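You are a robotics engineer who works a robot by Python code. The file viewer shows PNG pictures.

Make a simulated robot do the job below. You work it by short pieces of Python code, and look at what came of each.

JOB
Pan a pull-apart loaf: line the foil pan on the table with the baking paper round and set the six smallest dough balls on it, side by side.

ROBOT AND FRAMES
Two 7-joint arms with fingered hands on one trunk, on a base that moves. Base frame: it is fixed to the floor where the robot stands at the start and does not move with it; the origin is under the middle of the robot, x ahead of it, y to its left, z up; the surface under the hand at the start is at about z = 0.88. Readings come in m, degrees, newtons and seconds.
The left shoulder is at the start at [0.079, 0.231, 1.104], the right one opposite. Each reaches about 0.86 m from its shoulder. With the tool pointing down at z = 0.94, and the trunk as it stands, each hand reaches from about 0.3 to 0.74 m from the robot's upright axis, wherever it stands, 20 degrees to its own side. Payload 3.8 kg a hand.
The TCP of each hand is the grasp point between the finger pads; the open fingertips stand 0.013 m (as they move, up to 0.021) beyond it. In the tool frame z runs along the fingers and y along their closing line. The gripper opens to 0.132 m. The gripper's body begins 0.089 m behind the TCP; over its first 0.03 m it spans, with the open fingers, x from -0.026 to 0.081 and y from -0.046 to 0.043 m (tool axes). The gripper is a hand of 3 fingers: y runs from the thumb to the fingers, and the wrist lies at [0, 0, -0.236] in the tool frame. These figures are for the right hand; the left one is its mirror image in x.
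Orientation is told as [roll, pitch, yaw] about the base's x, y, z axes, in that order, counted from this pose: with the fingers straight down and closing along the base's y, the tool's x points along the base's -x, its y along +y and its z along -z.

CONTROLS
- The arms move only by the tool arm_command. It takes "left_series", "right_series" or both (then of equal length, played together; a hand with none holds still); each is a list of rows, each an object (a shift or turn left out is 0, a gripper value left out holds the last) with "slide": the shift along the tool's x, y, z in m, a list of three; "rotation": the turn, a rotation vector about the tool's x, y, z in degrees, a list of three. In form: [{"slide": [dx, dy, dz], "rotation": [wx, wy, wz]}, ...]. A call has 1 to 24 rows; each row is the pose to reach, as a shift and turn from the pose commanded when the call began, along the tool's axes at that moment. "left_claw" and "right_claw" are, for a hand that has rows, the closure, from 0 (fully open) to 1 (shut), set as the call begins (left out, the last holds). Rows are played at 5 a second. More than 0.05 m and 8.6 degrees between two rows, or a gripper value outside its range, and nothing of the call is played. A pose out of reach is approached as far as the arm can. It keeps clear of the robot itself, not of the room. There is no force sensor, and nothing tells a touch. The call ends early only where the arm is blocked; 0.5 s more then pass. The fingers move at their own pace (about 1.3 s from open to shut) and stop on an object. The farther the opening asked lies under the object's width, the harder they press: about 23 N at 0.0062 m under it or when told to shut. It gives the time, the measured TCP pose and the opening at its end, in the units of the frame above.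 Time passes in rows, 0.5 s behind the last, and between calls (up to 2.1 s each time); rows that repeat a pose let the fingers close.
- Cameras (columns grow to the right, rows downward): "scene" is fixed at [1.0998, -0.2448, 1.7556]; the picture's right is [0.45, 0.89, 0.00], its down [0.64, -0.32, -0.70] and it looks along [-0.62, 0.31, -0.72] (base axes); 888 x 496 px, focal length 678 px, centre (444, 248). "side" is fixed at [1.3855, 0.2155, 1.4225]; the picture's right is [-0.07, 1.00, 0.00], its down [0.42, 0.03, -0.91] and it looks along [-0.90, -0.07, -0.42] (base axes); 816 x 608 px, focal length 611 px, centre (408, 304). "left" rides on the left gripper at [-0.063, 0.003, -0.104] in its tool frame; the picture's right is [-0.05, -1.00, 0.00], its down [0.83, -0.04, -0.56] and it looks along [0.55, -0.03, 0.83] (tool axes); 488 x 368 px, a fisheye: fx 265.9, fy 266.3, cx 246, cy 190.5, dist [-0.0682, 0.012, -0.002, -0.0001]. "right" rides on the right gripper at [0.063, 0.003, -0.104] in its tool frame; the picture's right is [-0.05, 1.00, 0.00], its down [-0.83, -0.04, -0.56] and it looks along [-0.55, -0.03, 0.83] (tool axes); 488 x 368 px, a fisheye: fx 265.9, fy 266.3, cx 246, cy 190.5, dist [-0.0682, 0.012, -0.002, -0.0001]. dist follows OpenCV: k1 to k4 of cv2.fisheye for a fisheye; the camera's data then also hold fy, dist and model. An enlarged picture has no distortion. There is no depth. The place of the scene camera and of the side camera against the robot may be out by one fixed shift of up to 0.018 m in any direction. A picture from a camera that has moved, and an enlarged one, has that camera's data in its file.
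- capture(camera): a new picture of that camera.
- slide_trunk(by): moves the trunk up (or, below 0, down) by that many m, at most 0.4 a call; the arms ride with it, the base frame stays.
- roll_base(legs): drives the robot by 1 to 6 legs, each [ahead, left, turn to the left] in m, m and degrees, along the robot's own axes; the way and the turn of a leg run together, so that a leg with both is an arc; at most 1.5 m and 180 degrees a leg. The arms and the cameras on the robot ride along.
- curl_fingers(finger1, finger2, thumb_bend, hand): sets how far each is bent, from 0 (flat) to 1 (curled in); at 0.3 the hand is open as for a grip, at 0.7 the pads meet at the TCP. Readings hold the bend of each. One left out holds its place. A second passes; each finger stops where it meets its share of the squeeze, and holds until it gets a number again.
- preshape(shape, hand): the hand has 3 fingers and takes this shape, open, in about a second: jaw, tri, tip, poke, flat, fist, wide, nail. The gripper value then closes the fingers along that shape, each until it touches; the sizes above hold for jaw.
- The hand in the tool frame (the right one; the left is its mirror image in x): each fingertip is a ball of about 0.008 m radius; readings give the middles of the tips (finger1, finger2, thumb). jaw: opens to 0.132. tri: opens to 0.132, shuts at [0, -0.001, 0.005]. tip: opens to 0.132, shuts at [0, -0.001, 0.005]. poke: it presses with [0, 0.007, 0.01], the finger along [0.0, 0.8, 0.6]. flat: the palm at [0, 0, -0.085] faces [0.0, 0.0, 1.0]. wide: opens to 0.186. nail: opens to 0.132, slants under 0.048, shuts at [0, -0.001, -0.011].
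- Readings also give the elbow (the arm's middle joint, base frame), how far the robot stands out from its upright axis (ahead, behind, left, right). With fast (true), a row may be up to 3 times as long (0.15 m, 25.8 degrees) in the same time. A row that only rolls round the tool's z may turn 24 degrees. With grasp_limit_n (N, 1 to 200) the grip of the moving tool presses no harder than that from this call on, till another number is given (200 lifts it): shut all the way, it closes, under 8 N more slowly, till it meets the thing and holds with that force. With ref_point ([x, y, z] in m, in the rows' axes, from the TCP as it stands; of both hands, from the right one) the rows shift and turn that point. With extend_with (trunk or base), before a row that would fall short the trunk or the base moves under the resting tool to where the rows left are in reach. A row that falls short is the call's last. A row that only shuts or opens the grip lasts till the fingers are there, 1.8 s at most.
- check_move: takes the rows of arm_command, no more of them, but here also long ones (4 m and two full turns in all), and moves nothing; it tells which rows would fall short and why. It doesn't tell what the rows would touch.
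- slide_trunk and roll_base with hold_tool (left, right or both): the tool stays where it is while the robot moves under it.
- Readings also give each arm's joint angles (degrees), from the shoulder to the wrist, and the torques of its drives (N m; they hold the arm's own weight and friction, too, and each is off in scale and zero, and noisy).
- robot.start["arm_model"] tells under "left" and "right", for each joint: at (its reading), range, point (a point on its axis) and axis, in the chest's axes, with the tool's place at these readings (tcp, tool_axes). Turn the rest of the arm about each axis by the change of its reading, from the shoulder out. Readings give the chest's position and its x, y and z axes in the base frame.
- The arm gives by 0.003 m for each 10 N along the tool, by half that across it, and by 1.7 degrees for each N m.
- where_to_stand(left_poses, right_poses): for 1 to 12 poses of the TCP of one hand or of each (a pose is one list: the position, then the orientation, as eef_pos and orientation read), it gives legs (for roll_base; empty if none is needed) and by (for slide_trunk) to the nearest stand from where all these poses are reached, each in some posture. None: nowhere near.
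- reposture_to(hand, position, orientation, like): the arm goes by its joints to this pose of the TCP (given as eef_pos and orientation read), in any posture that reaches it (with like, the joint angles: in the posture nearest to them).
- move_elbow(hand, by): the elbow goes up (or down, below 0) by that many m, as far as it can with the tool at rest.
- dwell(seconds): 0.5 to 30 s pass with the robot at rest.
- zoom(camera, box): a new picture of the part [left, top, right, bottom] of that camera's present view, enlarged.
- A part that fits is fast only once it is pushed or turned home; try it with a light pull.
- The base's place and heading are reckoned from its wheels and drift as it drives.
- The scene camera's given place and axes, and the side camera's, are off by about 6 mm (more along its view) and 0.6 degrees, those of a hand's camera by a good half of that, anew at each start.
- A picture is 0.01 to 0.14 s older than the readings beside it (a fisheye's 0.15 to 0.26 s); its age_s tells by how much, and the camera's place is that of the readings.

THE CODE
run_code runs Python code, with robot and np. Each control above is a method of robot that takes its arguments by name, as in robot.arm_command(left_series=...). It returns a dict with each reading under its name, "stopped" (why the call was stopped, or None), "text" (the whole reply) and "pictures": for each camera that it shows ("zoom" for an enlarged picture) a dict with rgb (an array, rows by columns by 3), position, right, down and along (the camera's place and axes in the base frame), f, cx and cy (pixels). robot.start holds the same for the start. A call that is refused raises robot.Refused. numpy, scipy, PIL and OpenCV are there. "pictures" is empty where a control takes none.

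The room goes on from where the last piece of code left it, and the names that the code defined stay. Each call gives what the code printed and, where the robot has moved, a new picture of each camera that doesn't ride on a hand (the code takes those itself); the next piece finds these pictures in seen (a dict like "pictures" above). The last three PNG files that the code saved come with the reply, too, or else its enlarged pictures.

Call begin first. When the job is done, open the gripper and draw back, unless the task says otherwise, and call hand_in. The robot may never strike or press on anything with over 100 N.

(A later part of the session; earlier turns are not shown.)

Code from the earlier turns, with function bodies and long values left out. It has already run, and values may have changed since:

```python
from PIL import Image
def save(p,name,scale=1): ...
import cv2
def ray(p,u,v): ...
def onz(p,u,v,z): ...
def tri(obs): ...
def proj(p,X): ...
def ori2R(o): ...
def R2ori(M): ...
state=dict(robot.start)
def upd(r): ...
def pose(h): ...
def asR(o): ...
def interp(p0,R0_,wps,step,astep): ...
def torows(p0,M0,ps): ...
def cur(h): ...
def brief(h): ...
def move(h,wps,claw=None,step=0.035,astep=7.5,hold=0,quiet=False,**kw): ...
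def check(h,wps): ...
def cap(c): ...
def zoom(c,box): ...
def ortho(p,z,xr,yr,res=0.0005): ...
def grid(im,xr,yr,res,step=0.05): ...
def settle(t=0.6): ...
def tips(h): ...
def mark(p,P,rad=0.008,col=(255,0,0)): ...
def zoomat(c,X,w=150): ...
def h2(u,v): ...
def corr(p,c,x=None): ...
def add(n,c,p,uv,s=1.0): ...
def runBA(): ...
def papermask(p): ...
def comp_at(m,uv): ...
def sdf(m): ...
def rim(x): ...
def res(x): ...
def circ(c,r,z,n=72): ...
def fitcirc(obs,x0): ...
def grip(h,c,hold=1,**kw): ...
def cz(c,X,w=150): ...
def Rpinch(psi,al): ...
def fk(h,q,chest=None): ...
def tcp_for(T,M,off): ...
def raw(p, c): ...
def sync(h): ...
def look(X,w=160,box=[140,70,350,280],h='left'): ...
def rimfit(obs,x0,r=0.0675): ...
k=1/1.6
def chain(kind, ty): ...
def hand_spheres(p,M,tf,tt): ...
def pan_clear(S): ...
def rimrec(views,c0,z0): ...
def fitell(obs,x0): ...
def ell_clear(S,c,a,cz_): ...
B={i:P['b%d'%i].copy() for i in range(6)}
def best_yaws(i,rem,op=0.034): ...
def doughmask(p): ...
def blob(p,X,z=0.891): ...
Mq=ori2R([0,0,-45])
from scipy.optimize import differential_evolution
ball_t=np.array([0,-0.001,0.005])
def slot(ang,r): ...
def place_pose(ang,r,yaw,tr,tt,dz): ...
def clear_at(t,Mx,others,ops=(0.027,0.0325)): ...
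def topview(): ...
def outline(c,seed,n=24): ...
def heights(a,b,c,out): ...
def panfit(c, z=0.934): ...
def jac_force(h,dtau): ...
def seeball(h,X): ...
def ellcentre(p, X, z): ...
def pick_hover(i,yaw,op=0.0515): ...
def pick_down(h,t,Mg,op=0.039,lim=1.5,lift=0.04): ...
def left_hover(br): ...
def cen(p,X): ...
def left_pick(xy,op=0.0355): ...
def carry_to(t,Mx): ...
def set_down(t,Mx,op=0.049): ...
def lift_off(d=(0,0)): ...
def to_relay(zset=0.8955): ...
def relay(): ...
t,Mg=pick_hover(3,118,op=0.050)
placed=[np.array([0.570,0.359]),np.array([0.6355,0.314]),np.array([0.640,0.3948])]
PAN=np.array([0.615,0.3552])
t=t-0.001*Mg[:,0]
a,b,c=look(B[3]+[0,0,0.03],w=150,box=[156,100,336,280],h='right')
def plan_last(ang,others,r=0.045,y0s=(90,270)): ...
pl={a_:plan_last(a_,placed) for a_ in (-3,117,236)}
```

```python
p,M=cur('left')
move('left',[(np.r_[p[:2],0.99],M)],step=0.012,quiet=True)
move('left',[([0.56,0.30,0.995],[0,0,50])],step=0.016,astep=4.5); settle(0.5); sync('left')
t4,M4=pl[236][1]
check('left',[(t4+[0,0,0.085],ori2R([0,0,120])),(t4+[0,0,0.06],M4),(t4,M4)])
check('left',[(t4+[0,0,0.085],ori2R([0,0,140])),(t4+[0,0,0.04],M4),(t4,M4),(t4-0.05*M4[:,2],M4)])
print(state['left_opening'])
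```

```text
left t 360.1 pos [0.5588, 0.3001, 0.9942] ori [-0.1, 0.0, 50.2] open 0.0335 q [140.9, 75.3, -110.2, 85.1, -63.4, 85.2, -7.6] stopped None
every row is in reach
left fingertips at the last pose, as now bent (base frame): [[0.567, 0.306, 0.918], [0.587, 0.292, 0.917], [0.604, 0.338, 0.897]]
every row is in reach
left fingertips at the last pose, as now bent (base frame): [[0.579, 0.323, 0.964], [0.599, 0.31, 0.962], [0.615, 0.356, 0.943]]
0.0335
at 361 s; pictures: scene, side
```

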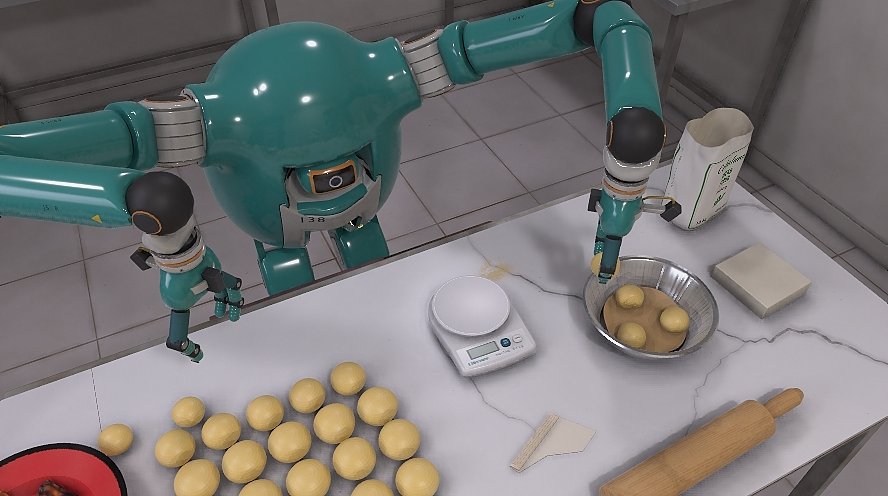

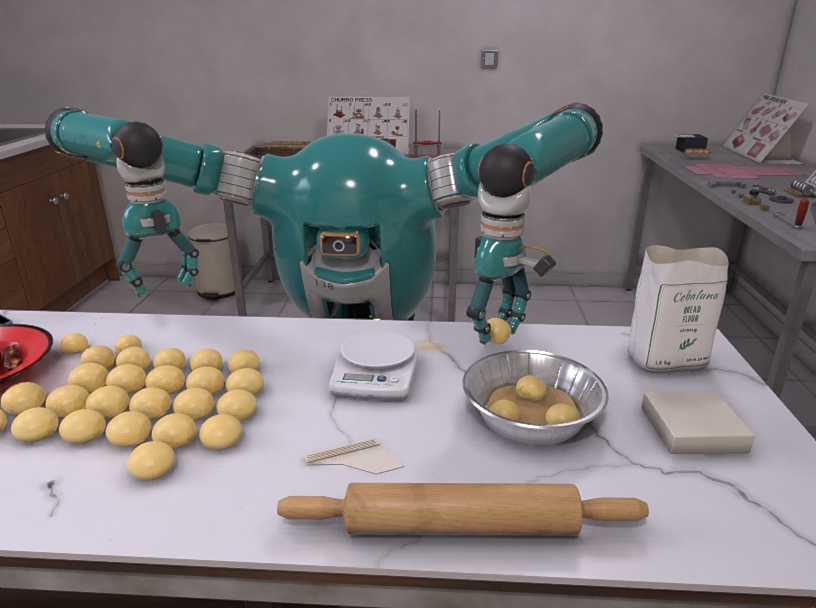

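```python
move('left',[(t4+[0,0,0.08],ori2R([0,0,135])),(t4+[0,0,0.06],M4)],step=0.012,astep=4); settle(0.6); sync('left'); print(state['left_elbow'])
move('left',[(t4+[0,0,0.03],M4)],step=0.006); settle(0.6); sync('left'); print(state['left_elbow'])
a,b,c=look([0.61,0.35,0.91],w=170,box=[100,20,400,320])
p,M=pose('left'); print(p+M@ball_t)
print(tri([cen(c,p+M@ball_t),cen(b,p+M@ball_t)]))
```

```text
left t 367.3 pos [0.5914, 0.3196, 0.9717] ori [24.8, 0.2, 145.8] open 0.0336 q [128.9, 63.6, -114.4, 46.4, -36.2, 98.1, 60.3] stopped None
[0.3494, 0.3988, 1.1928]
left t 369.4 pos [0.5912, 0.3197, 0.9409] ori [25.2, -0.1, 145.9] open 0.0336 q [125.9, 63.6, -114.0, 47.9, -36.2, 95.2, 59.7] stopped None
[0.3514, 0.3986, 1.1781]
[0.5903 0.3187 0.9359]
(array([0.5942, 0.319 , 0.9395]), [0.0024, 0.0024])
at 370 s; pictures: scene, side, a.png, b.png, c.png
```

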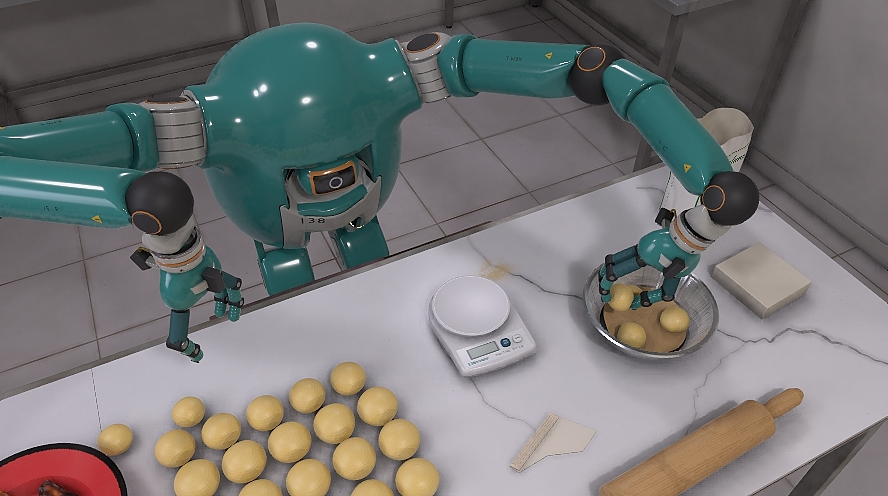

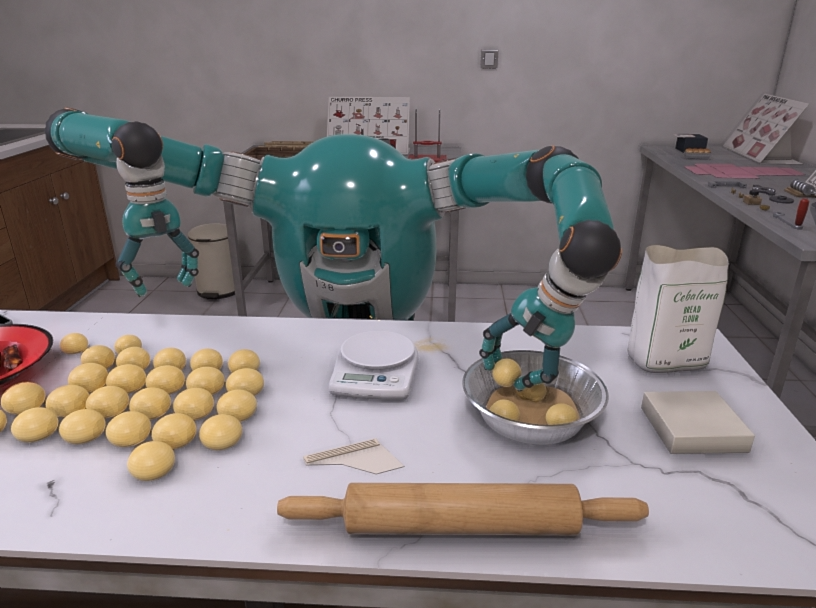

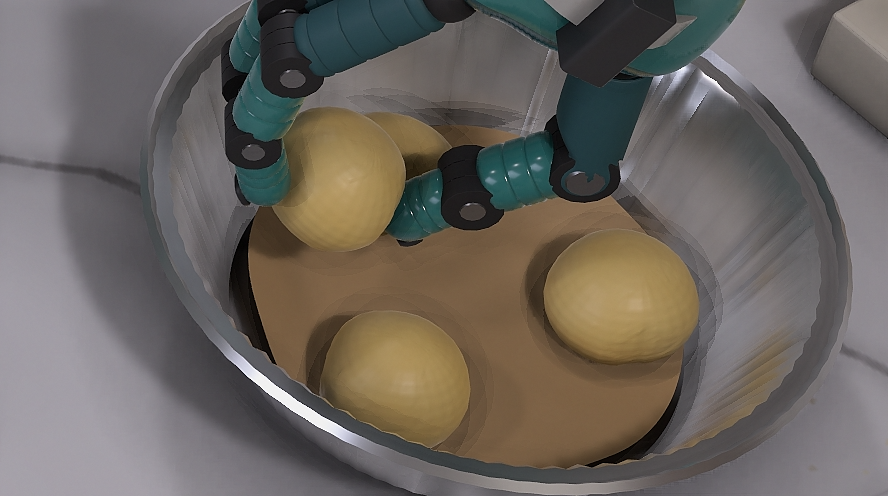

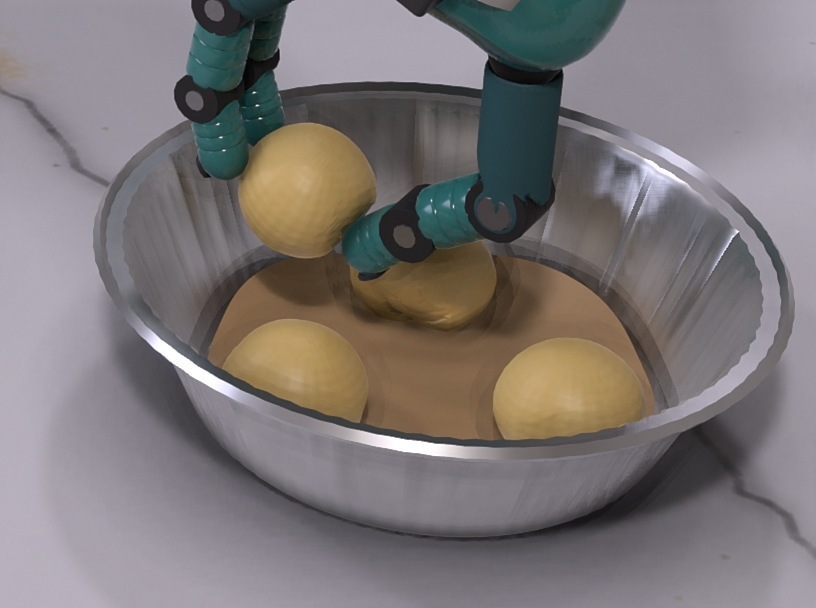

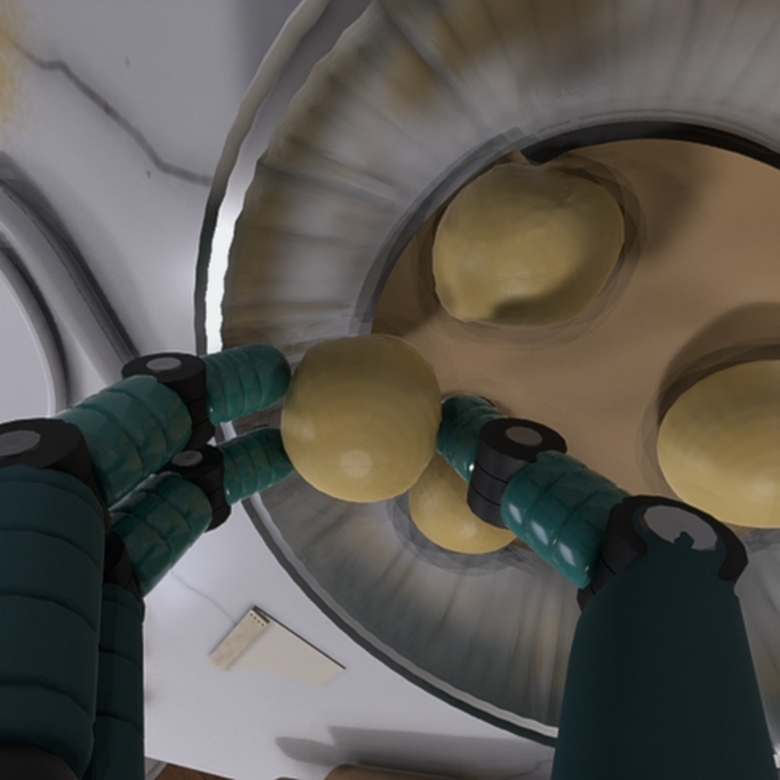

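```python
X,e=tri([(a,339,179),(b,307,190),(c,360*k,417*k)]); print(X,e,M.T@(X-p))
tgt=np.array([0.5908,0.3182]); t4=np.r_[p[:2]+tgt-X[:2],0.9105]; print(t4)
set_down(t4,M4,op=0.047)
a,b,c=look([0.61,0.35,0.91],w=170,box=[100,20,400,320])
```

```text
[0.589  0.3183 0.9376] [0.0009, 0.0005, 0.0012] [-0.0009  0.0008  0.0038]
[0.5928 0.3196 0.9105]
left t 374.2 pos [0.5935, 0.3196, 0.91] ori [24.7, 0.3, 145.9] open 0.033 q [122.3, 62.6, -115.3, 48.4, -35.3, 90.7, 58.0] stopped None
0.0471
at 376 s; pictures: scene, side, a.png, b.png, c.png
```

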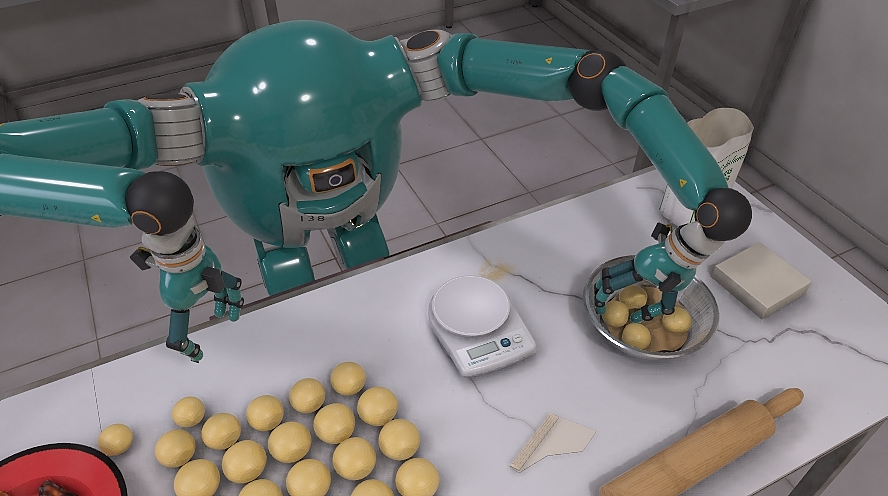

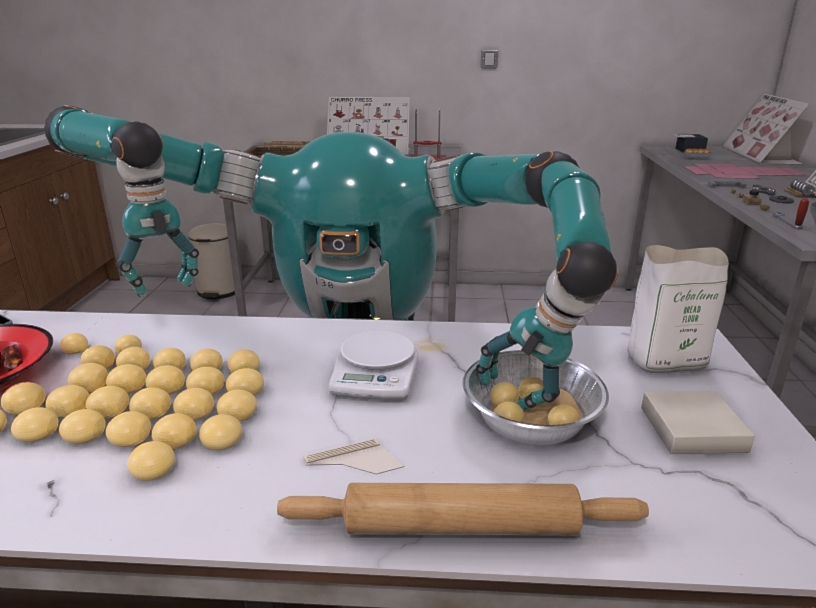

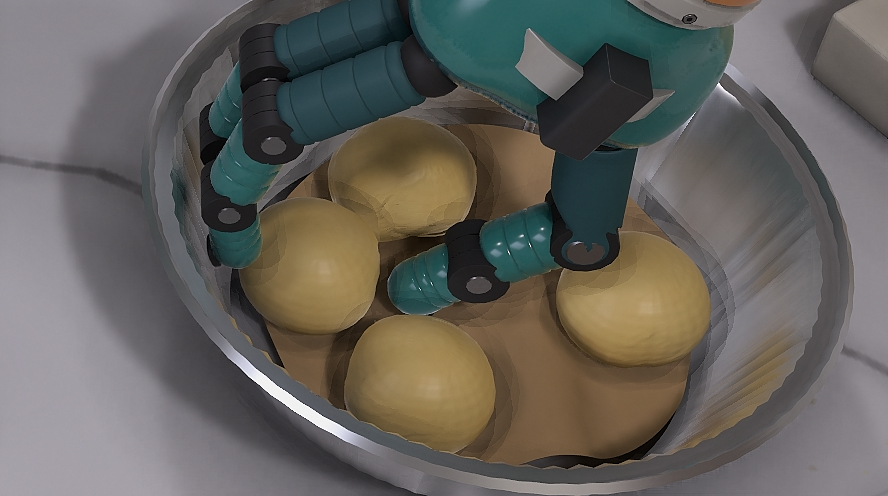

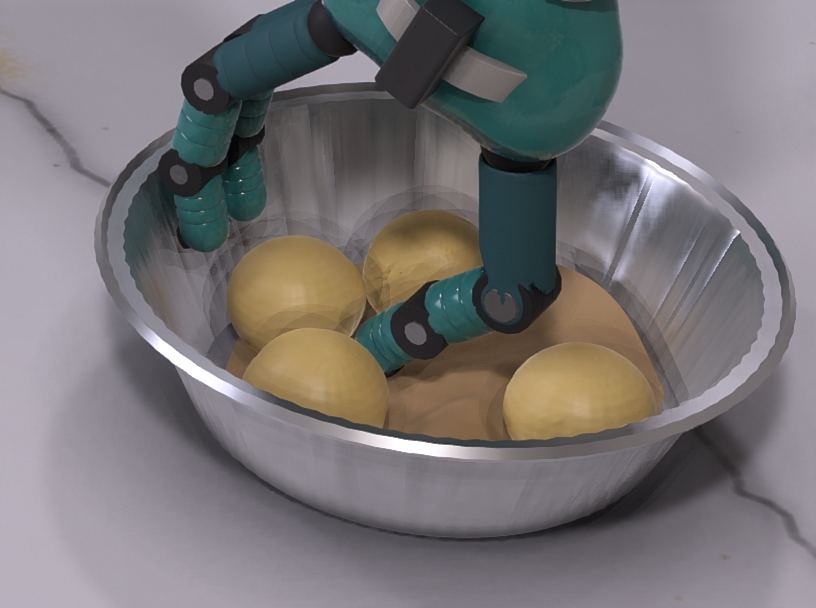

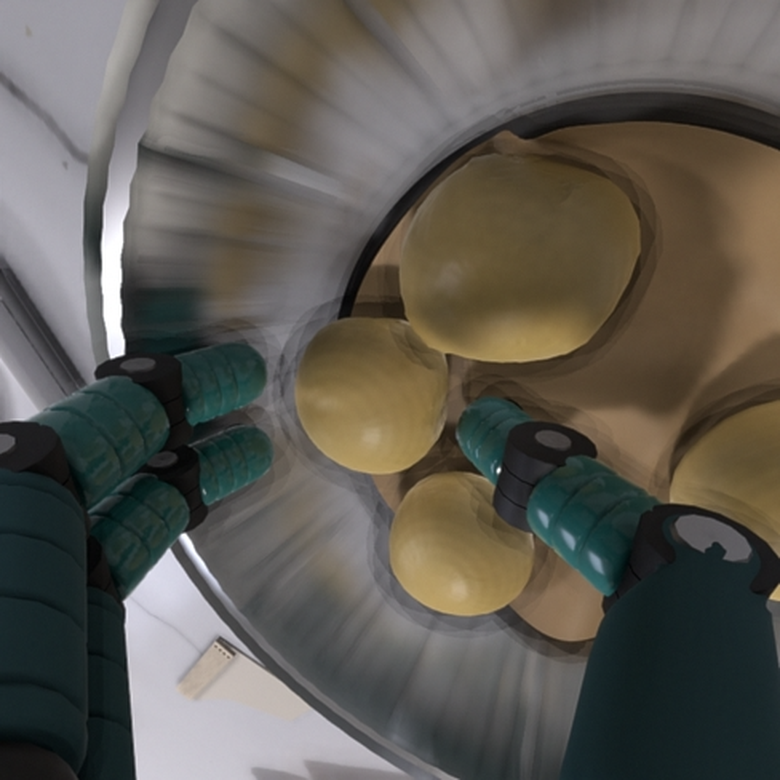

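```python
print(state['left_bend'],state['left_fingertips'],tips('left'))
bt=state['left_bend'][2]
upd(robot.curl_fingers(thumb_bend=bt+0.045,hand='left')); settle(0.6)
print(state['left_bend'],state['left_fingertips'],tips('left'))
a,b,c=look([0.61,0.35,0.91],w=170,box=[100,20,400,320])
```

```text
[0.56, 0.56, 0.55] [[-0.0121, 0.0317, 0.0053], [0.0121, 0.0319, 0.0055], [0.0002, -0.0326, 0.0036]] [[0.5668 0.3015 0.9198]
 [0.5867 0.2877 0.9198]
 [0.6103 0.3436 0.8947]]
[0.56, 0.56, 0.58] [[-0.0121, 0.0317, 0.0053], [0.0121, 0.0319, 0.0055], [0.0003, -0.0284, 0.0034]] [[0.5654 0.3012 0.9188]
 [0.5853 0.2874 0.9188]
 [0.6068 0.3401 0.8954]]
at 378 s; pictures: scene, side, a.png, b.png, c.png
```

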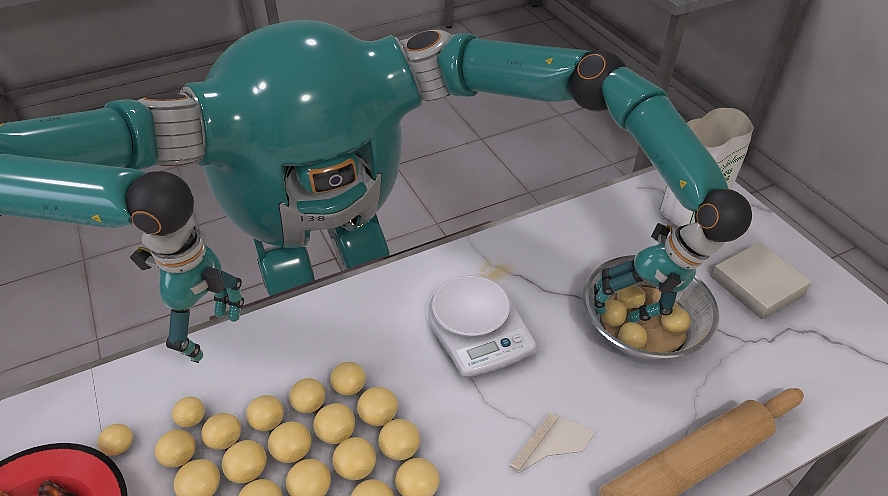

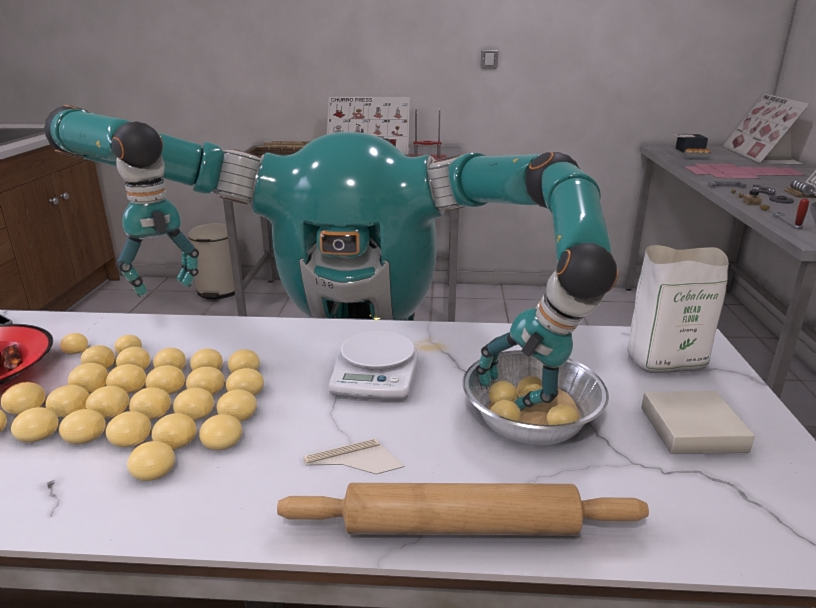

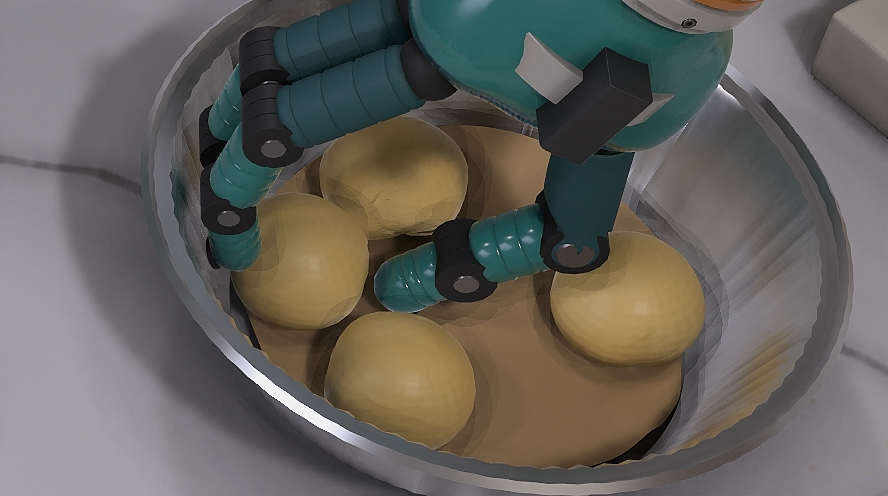

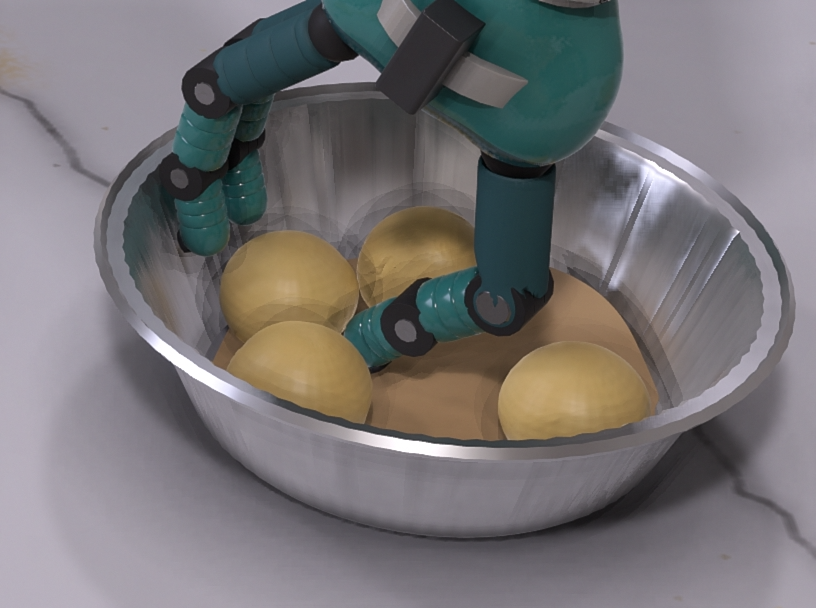

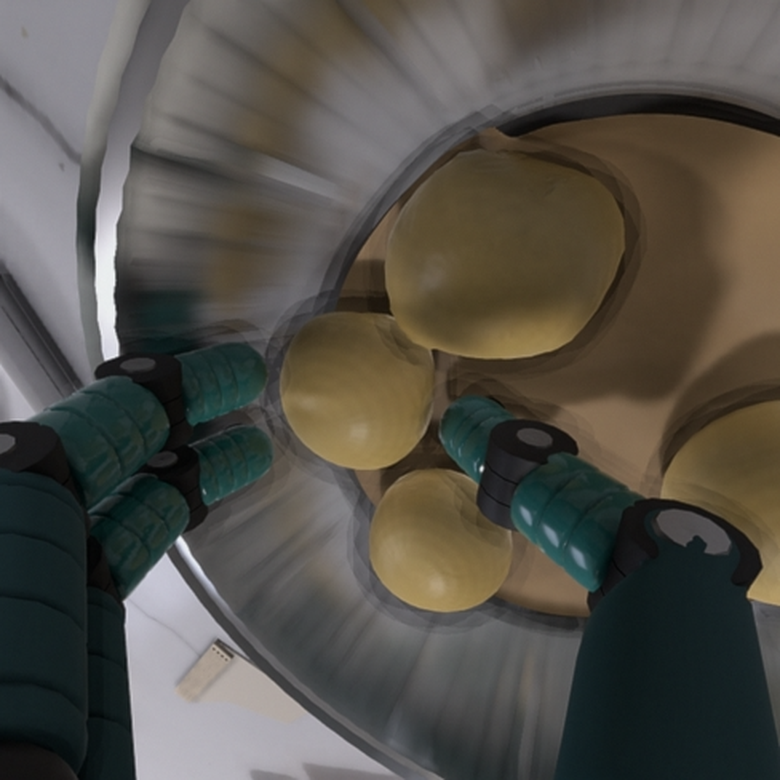

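```python
def back_out(via):
    p,M=cur('left')
    move('left',[(p+[0,0,0.004],M),(p+[0,0,0.004]-0.03*M[:,2],M)],step=0.004,quiet=True)
    move('left',[(p+[0,0,0.045]-0.03*M[:,2],M)],step=0.012,quiet=True)
    if via is not None: move('left',[([0.60,0.34,1.02],[0,0,via])],step=0.02,astep=7,quiet=True)
def survey(guess):
    a,b,c=topview(); pf=panfit(c); print('pan',pf); out=[]
    for q in guess:
        e=ellcentre(c,np.r_[q,0.898],0.898); d=e[0]-pf[:2]; out.append(e[0]); print(e,round(np.hypot(*d),4),round(np.degrees(np.arctan2(d[1],d[0]))))
    Image.fromarray(np.hstack([cv2.resize(b['rgb'].astype(np.uint8),(655,488)),cv2.resize(a['rgb'].astype(np.uint8),(874,488))])).save('b.png')
    return pf[:2],out,(a,b,c)
back_out(70)
pan_,placed,(a,b,c)=survey(placed+[np.array([0.588,0.315])])
t,Mg=pick_hover(2,12,op=0.055); brief('right')
```

```text
pan [0.6157 0.3561 0.1036]
(array([0.5733, 0.3601]), 60, 0.84) 0.0425 175
(array([0.6364, 0.3156]), 60, 0.4) 0.0455 -63
(array([0.6414, 0.3967]), 60, 0.24) 0.0481 58
(array([0.5857, 0.316 ]), 60, 0.38) 0.05 -127
ball 2 [ 0.4615 -0.3372  0.8892] (array([ 0.4629, -0.3365]), 60, 0.18) 0.0555
right t 391.5 pos [0.4611, -0.3363, 0.9314] ori [-0.1, -0.3, 12.0] open 0.0555 q [126.6, 94.8, -96.9, 112.1, 105.7, -83.0, -60.6] stopped None
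at 391 s; pictures: scene, side, c.png, b.png, a.png
```

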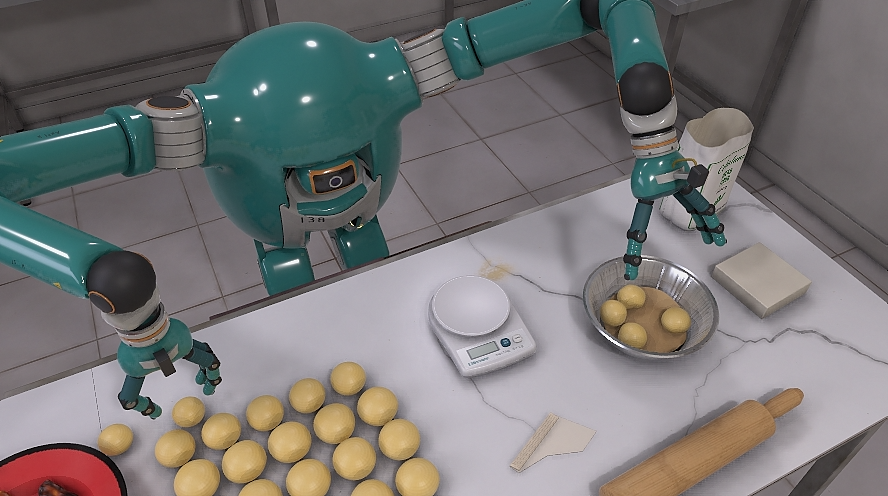

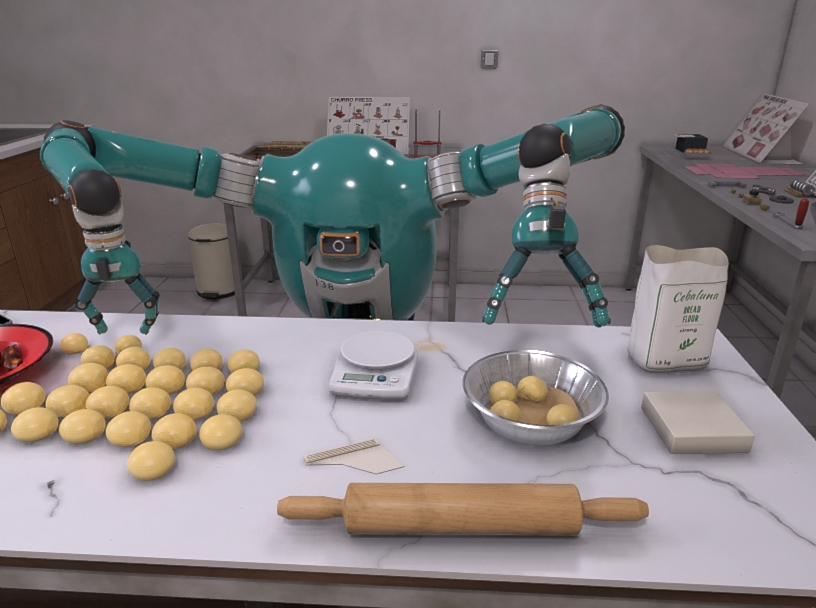

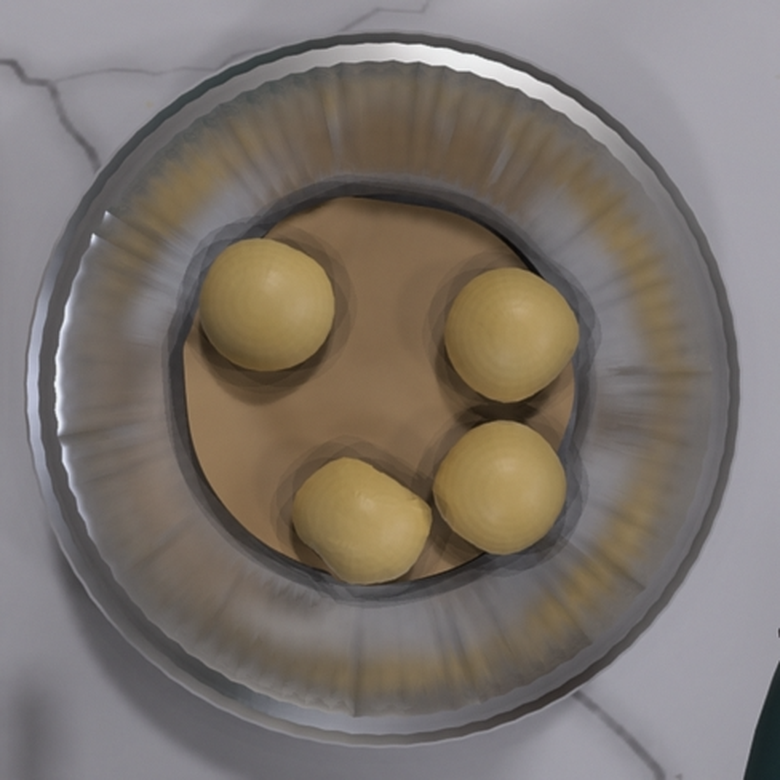

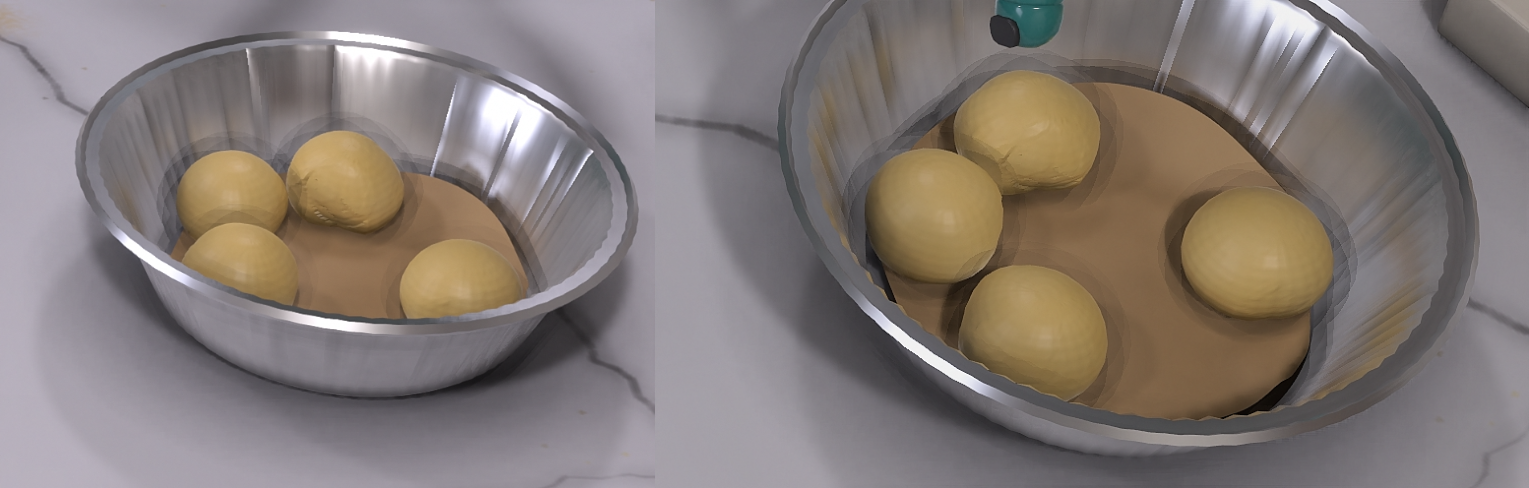

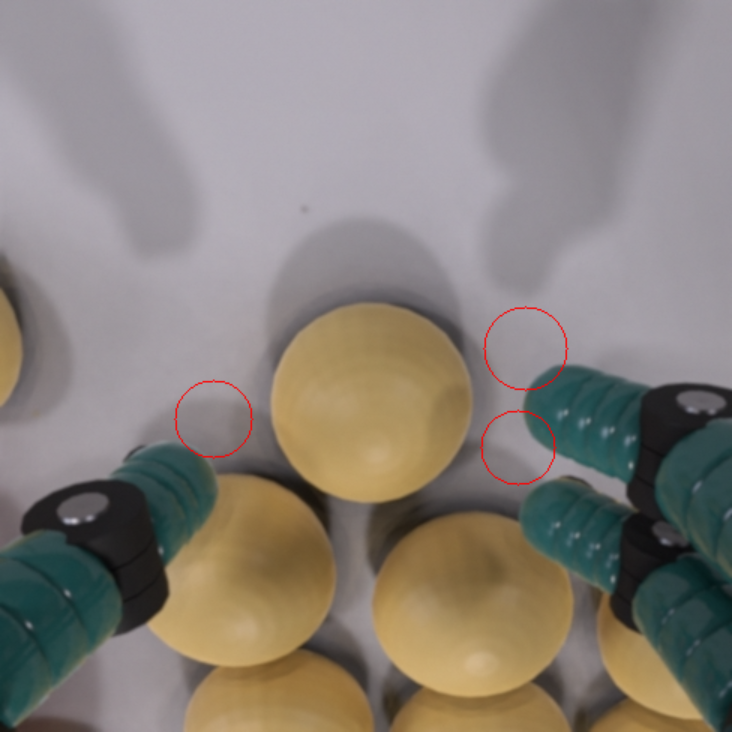

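```python
PAN=np.array([0.6157,0.3558])
t[2]=0.8945
pick_down('right',t,Mg,op=0.0345,lim=2,lift=0.03)
def holding(h):
    cc=corr(zoom(h,[156,100,336,280]),h); p,M=pose(h); X=p+M@ball_t
    try: bb=blob(cc,X,X[2])
    except Exception as ex: bb=None
    ok=bb is not None and np.linalg.norm(bb[0]-X[:2])<0.008
    print('holding',h,ok,bb)
    if not ok: save(cc,'a.png'); raise RuntimeError('ball not in hand')
holding('right')
relay(); holding('left')
print([np.linalg.norm(slot(a_,0.046)-q) for a_ in (114,116,118) for q in (placed[0],placed[2])])
t5,M5=place_pose(116,0.0445,26,25,0,0.003); print(t5,clear_at(t5,M5,placed,ops=(0.025,0.034)))
p,M=cur('left')
move('left',[(np.r_[p[:2],0.99],M)],step=0.012,quiet=True)
move('left',[(t5+[0,0,0.08],ori2R([0,0,20])),(t5+[0,0,0.06],M5)],step=0.015,astep=4); settle(0.6); sync('left')
move('left',[(t5+[0,0,0.03],M5)],step=0.006); settle(0.6); sync('left'); print(state['left_elbow'])
a,b,c=look([0.61,0.35,0.91],w=170,box=[100,20,400,320])
```

```text
right t 393.8 pos [0.4636, -0.3373, 0.8947] ori [-0.2, 0.4, 11.9] open 0.0555 q [126.6, 93.5, -102.6, 112.4, 103.8, -77.8, -60.5] stopped None
closed 0.0366 [[0.0122, 0.0247, 0.005], [-0.0118, 0.0251, 0.0052], [0.0003, -0.0274, 0.0031]]
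lifted 0.0358
holding right False (array([ 0.5011, -0.3315]), (104.6, 98.3, 9))
Traceback (most recent call last):
  File "code75", line 12, in <module>
    holding('right')
    ~~~~~~~^^^^^^^^^
  File "code75", line 11, in holding
    if not ok: save(cc,'a.png'); raise RuntimeError('ball not in hand')
                                 ^^^^^^^^^^^^^^^^^^^^^^^^^^^^^^^^^^^^^^
RuntimeError: ball not in hand
at 399 s; pictures: scene, side, a.png
```

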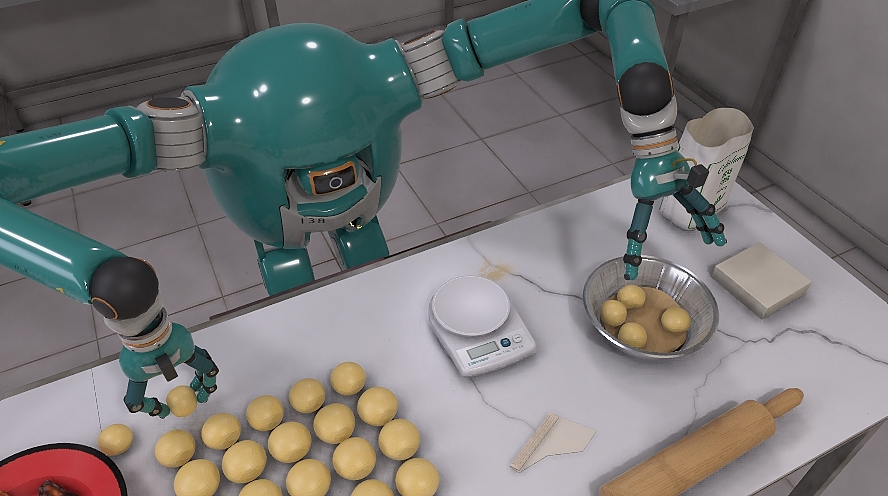

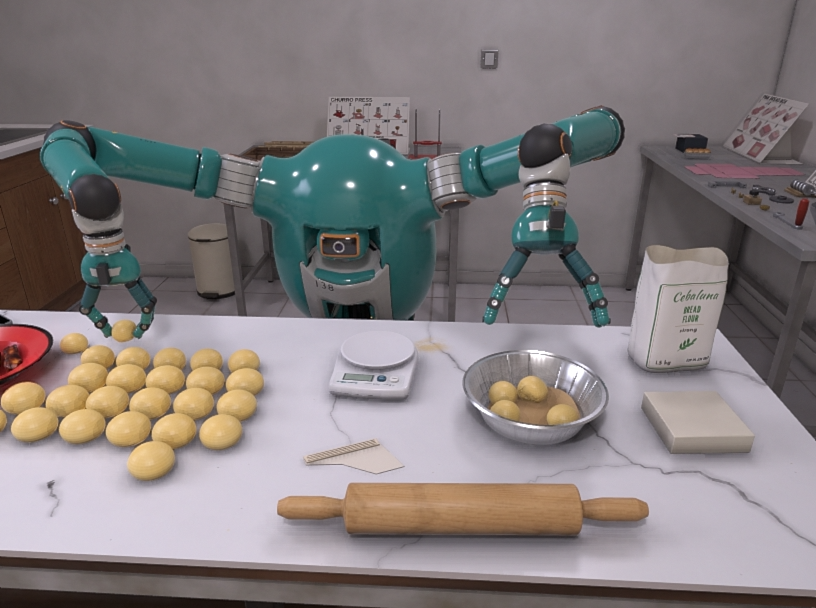

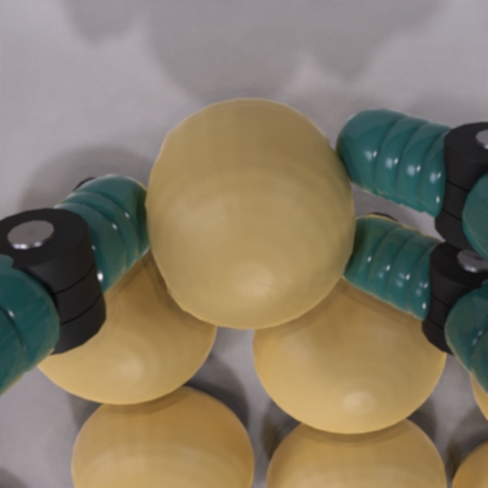

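```python
relay(); holding('left')
print([np.linalg.norm(slot(a_,0.046)-q) for a_ in (114,116,118) for q in (placed[0],placed[2])])
t5,M5=place_pose(116,0.0445,26,25,0,0.003); print(t5,clear_at(t5,M5,placed,ops=(0.025,0.034)))
p,M=cur('left')
move('left',[(np.r_[p[:2],0.99],M)],step=0.012,quiet=True)
move('left',[(t5+[0,0,0.08],ori2R([0,0,20])),(t5+[0,0,0.06],M5)],step=0.015,astep=4); settle(0.6); sync('left')
move('left',[(t5+[0,0,0.03],M5)],step=0.006); settle(0.6); sync('left'); print(state['left_elbow'])
a,b,c=look([0.61,0.35,0.91],w=170,box=[100,20,400,320])
```

```text
carry 0.0357
right t 409.3 pos [0.4193, -0.0505, 0.8954] ori [-0.1, 0.0, 44.9] open 0.0357 q [129.8, 52.3, -94.6, 114.9, 104.6, -73.1, -48.7] stopped None
right sees (array([ 0.4197, -0.0494]), (46.7, 40.4, 54))
left sees (array([ 0.4196, -0.0467]), (45.8, 43.0, 32))
left t 422.6 pos [0.4193, -0.0491, 0.8953] ori [-0.2, 0.0, -44.7] open 0.0591 q [138.5, 34.2, -101.5, 100.8, -66.5, 66.5, -48.0] stopped None
closed 0.0353 [[-0.0122, 0.0262, 0.0053], [0.0121, 0.0256, 0.0041], [-0.0009, -0.0255, 0.004]]
lifted 0.0352
holding left True (array([ 0.4185, -0.0452]), (41.2, 50.5, 53))
[np.float64(0.04457526256340158), np.float64(0.044473020694866035), np.float64(0.043236233314019386), np.float64(0.04591584827657738), np.float64(0.04188437660094934), np.float64(0.0473448392418237)]
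[0.5967 0.3947 0.9111] (np.float64(0.002080407265046446), np.float64(0.0046064162639499785))
left t 438.1 pos [0.5951, 0.3952, 0.9724] ori [24.9, -0.2, 26.4] open 0.0345 q [134.2, 59.2, -120.5, 59.7, -71.7, 96.3, -45.4] stopped None
left t 440.2 pos [0.5951, 0.3956, 0.9395] ori [25.4, 0.1, 26.0] open 0.0345 q [131.1, 58.7, -120.3, 60.8, -72.3, 93.4, -44.3] stopped None
[0.3536, 0.3729, 1.2138]
at 441 s; pictures: scene, side, a.png, b.png, c.png
```

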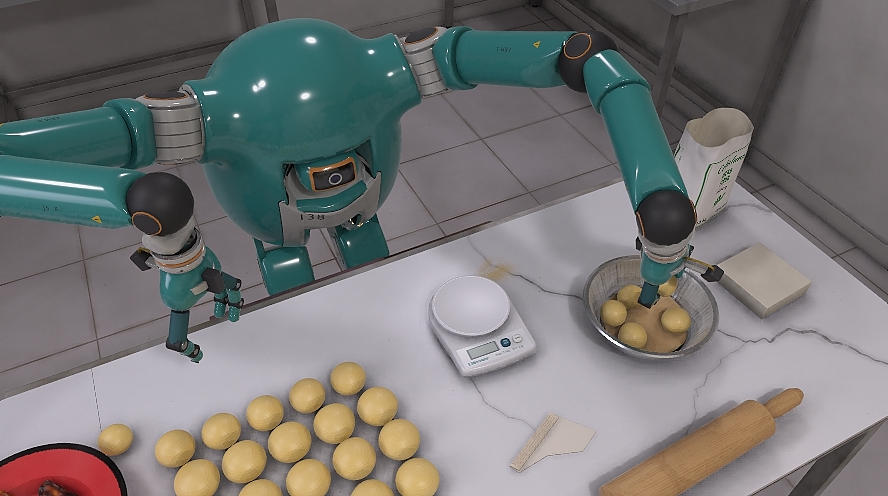

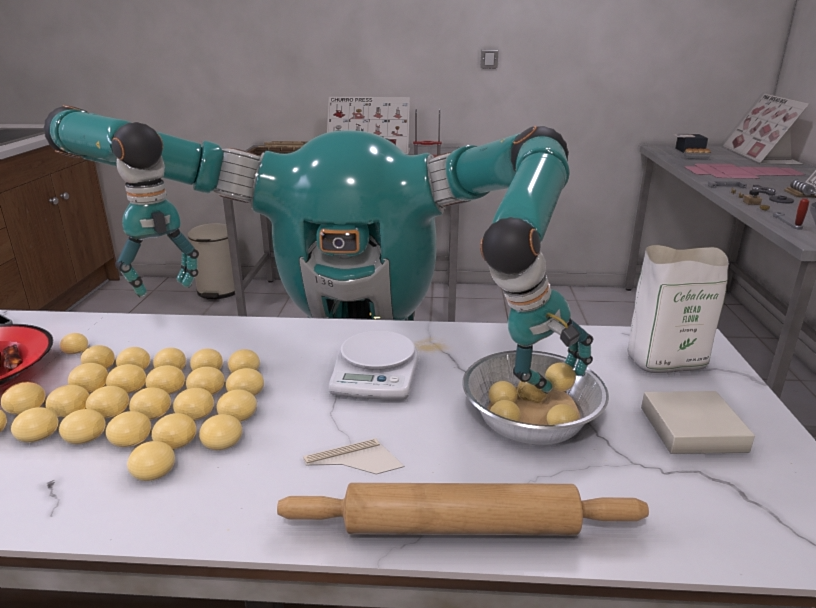

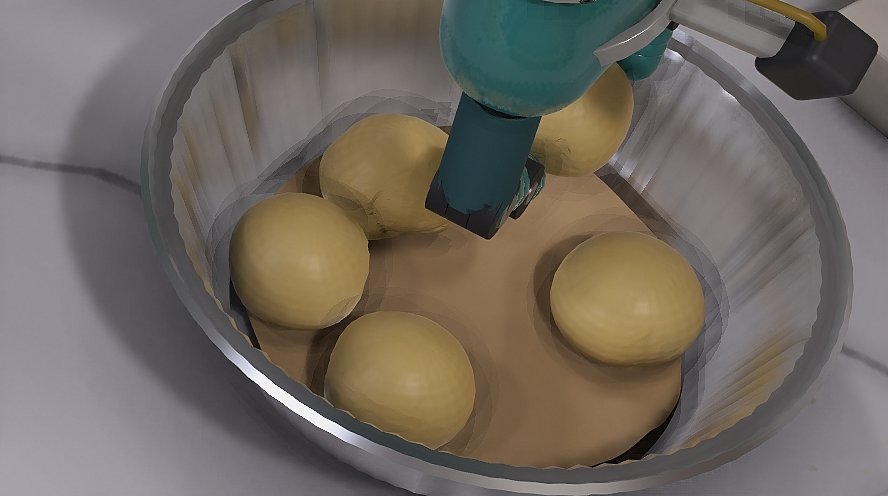

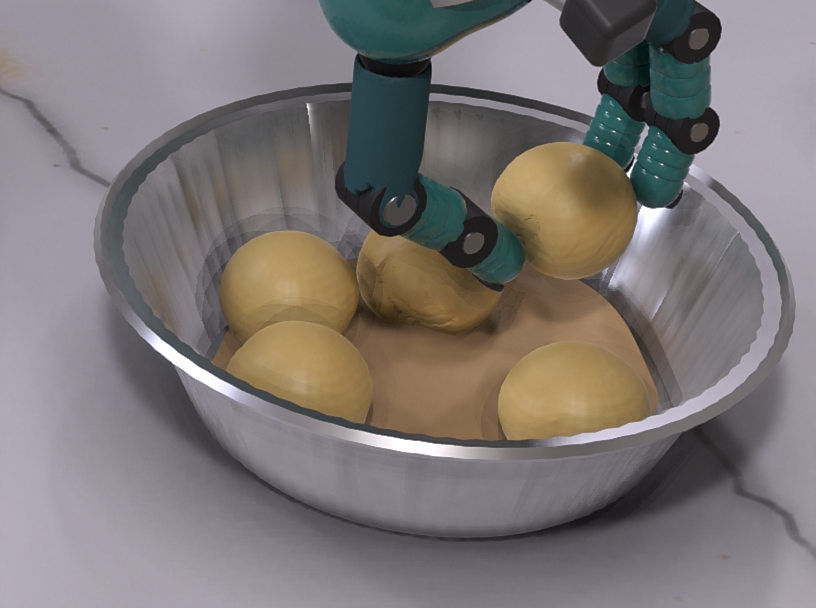

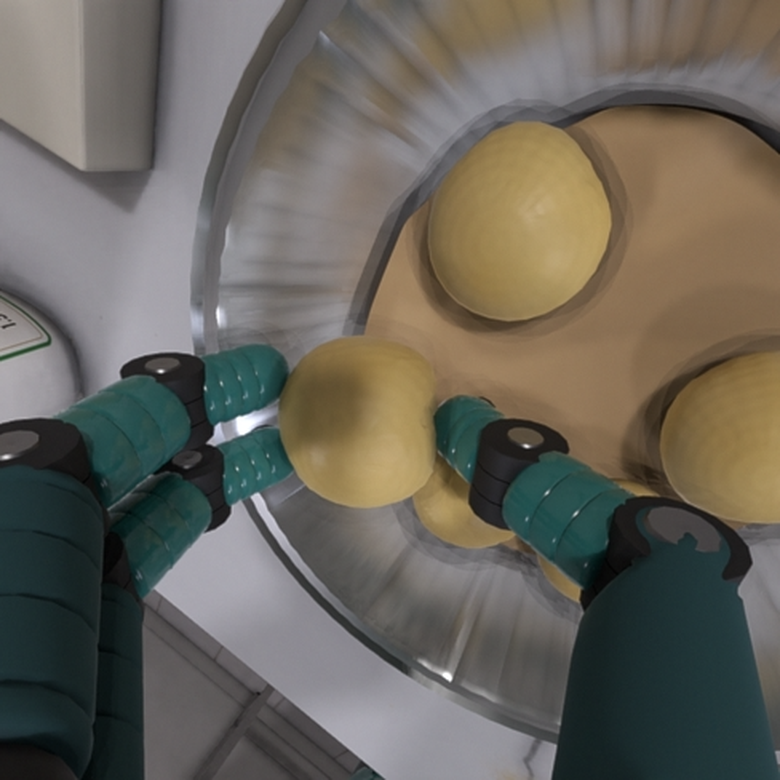

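```python
p,M=pose('left'); X,e=tri([(b,564,210),(c,358*k,421*k)]); print(X,e,M.T@(X-p))
t5=np.r_[p[:2]+slot(113.5,0.0455)-(p+M@np.array([0,0.0005,0.004]))[:2],0.9115]; print(t5)
def set_down2(t,Mx):
    move('left',[(t+[0,0,0.012],Mx)],step=0.004,quiet=True); settle(0.5); sync('left')
    move('left',[(t,Mx)],step=0.002,quiet=True); settle(1.0); brief('left'); print(tips('left'),state['left_bend'])
    upd(robot.curl_fingers(finger1=0.54,finger2=0.54,hand='left')); settle(1.0); print(state['left_bend'],state['left_fingertips'])
set_down2(t5,M5)
a,b,c=look([0.61,0.35,0.91],w=170,box=[100,20,400,320])
```

```text
[0.5945 0.397  0.9364] [0.0004, 0.0004] [0.0003 0.0004 0.0044]
[0.5985 0.3956 0.9115]
left t 445.2 pos [0.5994, 0.3951, 0.9114] ori [24.6, 0.1, 25.9] open 0.0345 q [128.2, 58.3, -119.8, 60.8, -72.5, 90.5, -43.5] stopped None
[[0.599  0.4238 0.9175]
 [0.5776 0.4123 0.9184]
 [0.6096 0.3761 0.8971]] [0.59, 0.6, 0.59]
[0.54, 0.54, 0.6] [[-0.012, 0.0337, 0.0046], [0.0123, 0.0338, 0.0048], [-0.0009, -0.0255, 0.004]]
at 447 s; pictures: scene, side, a.png, b.png, c.png
```

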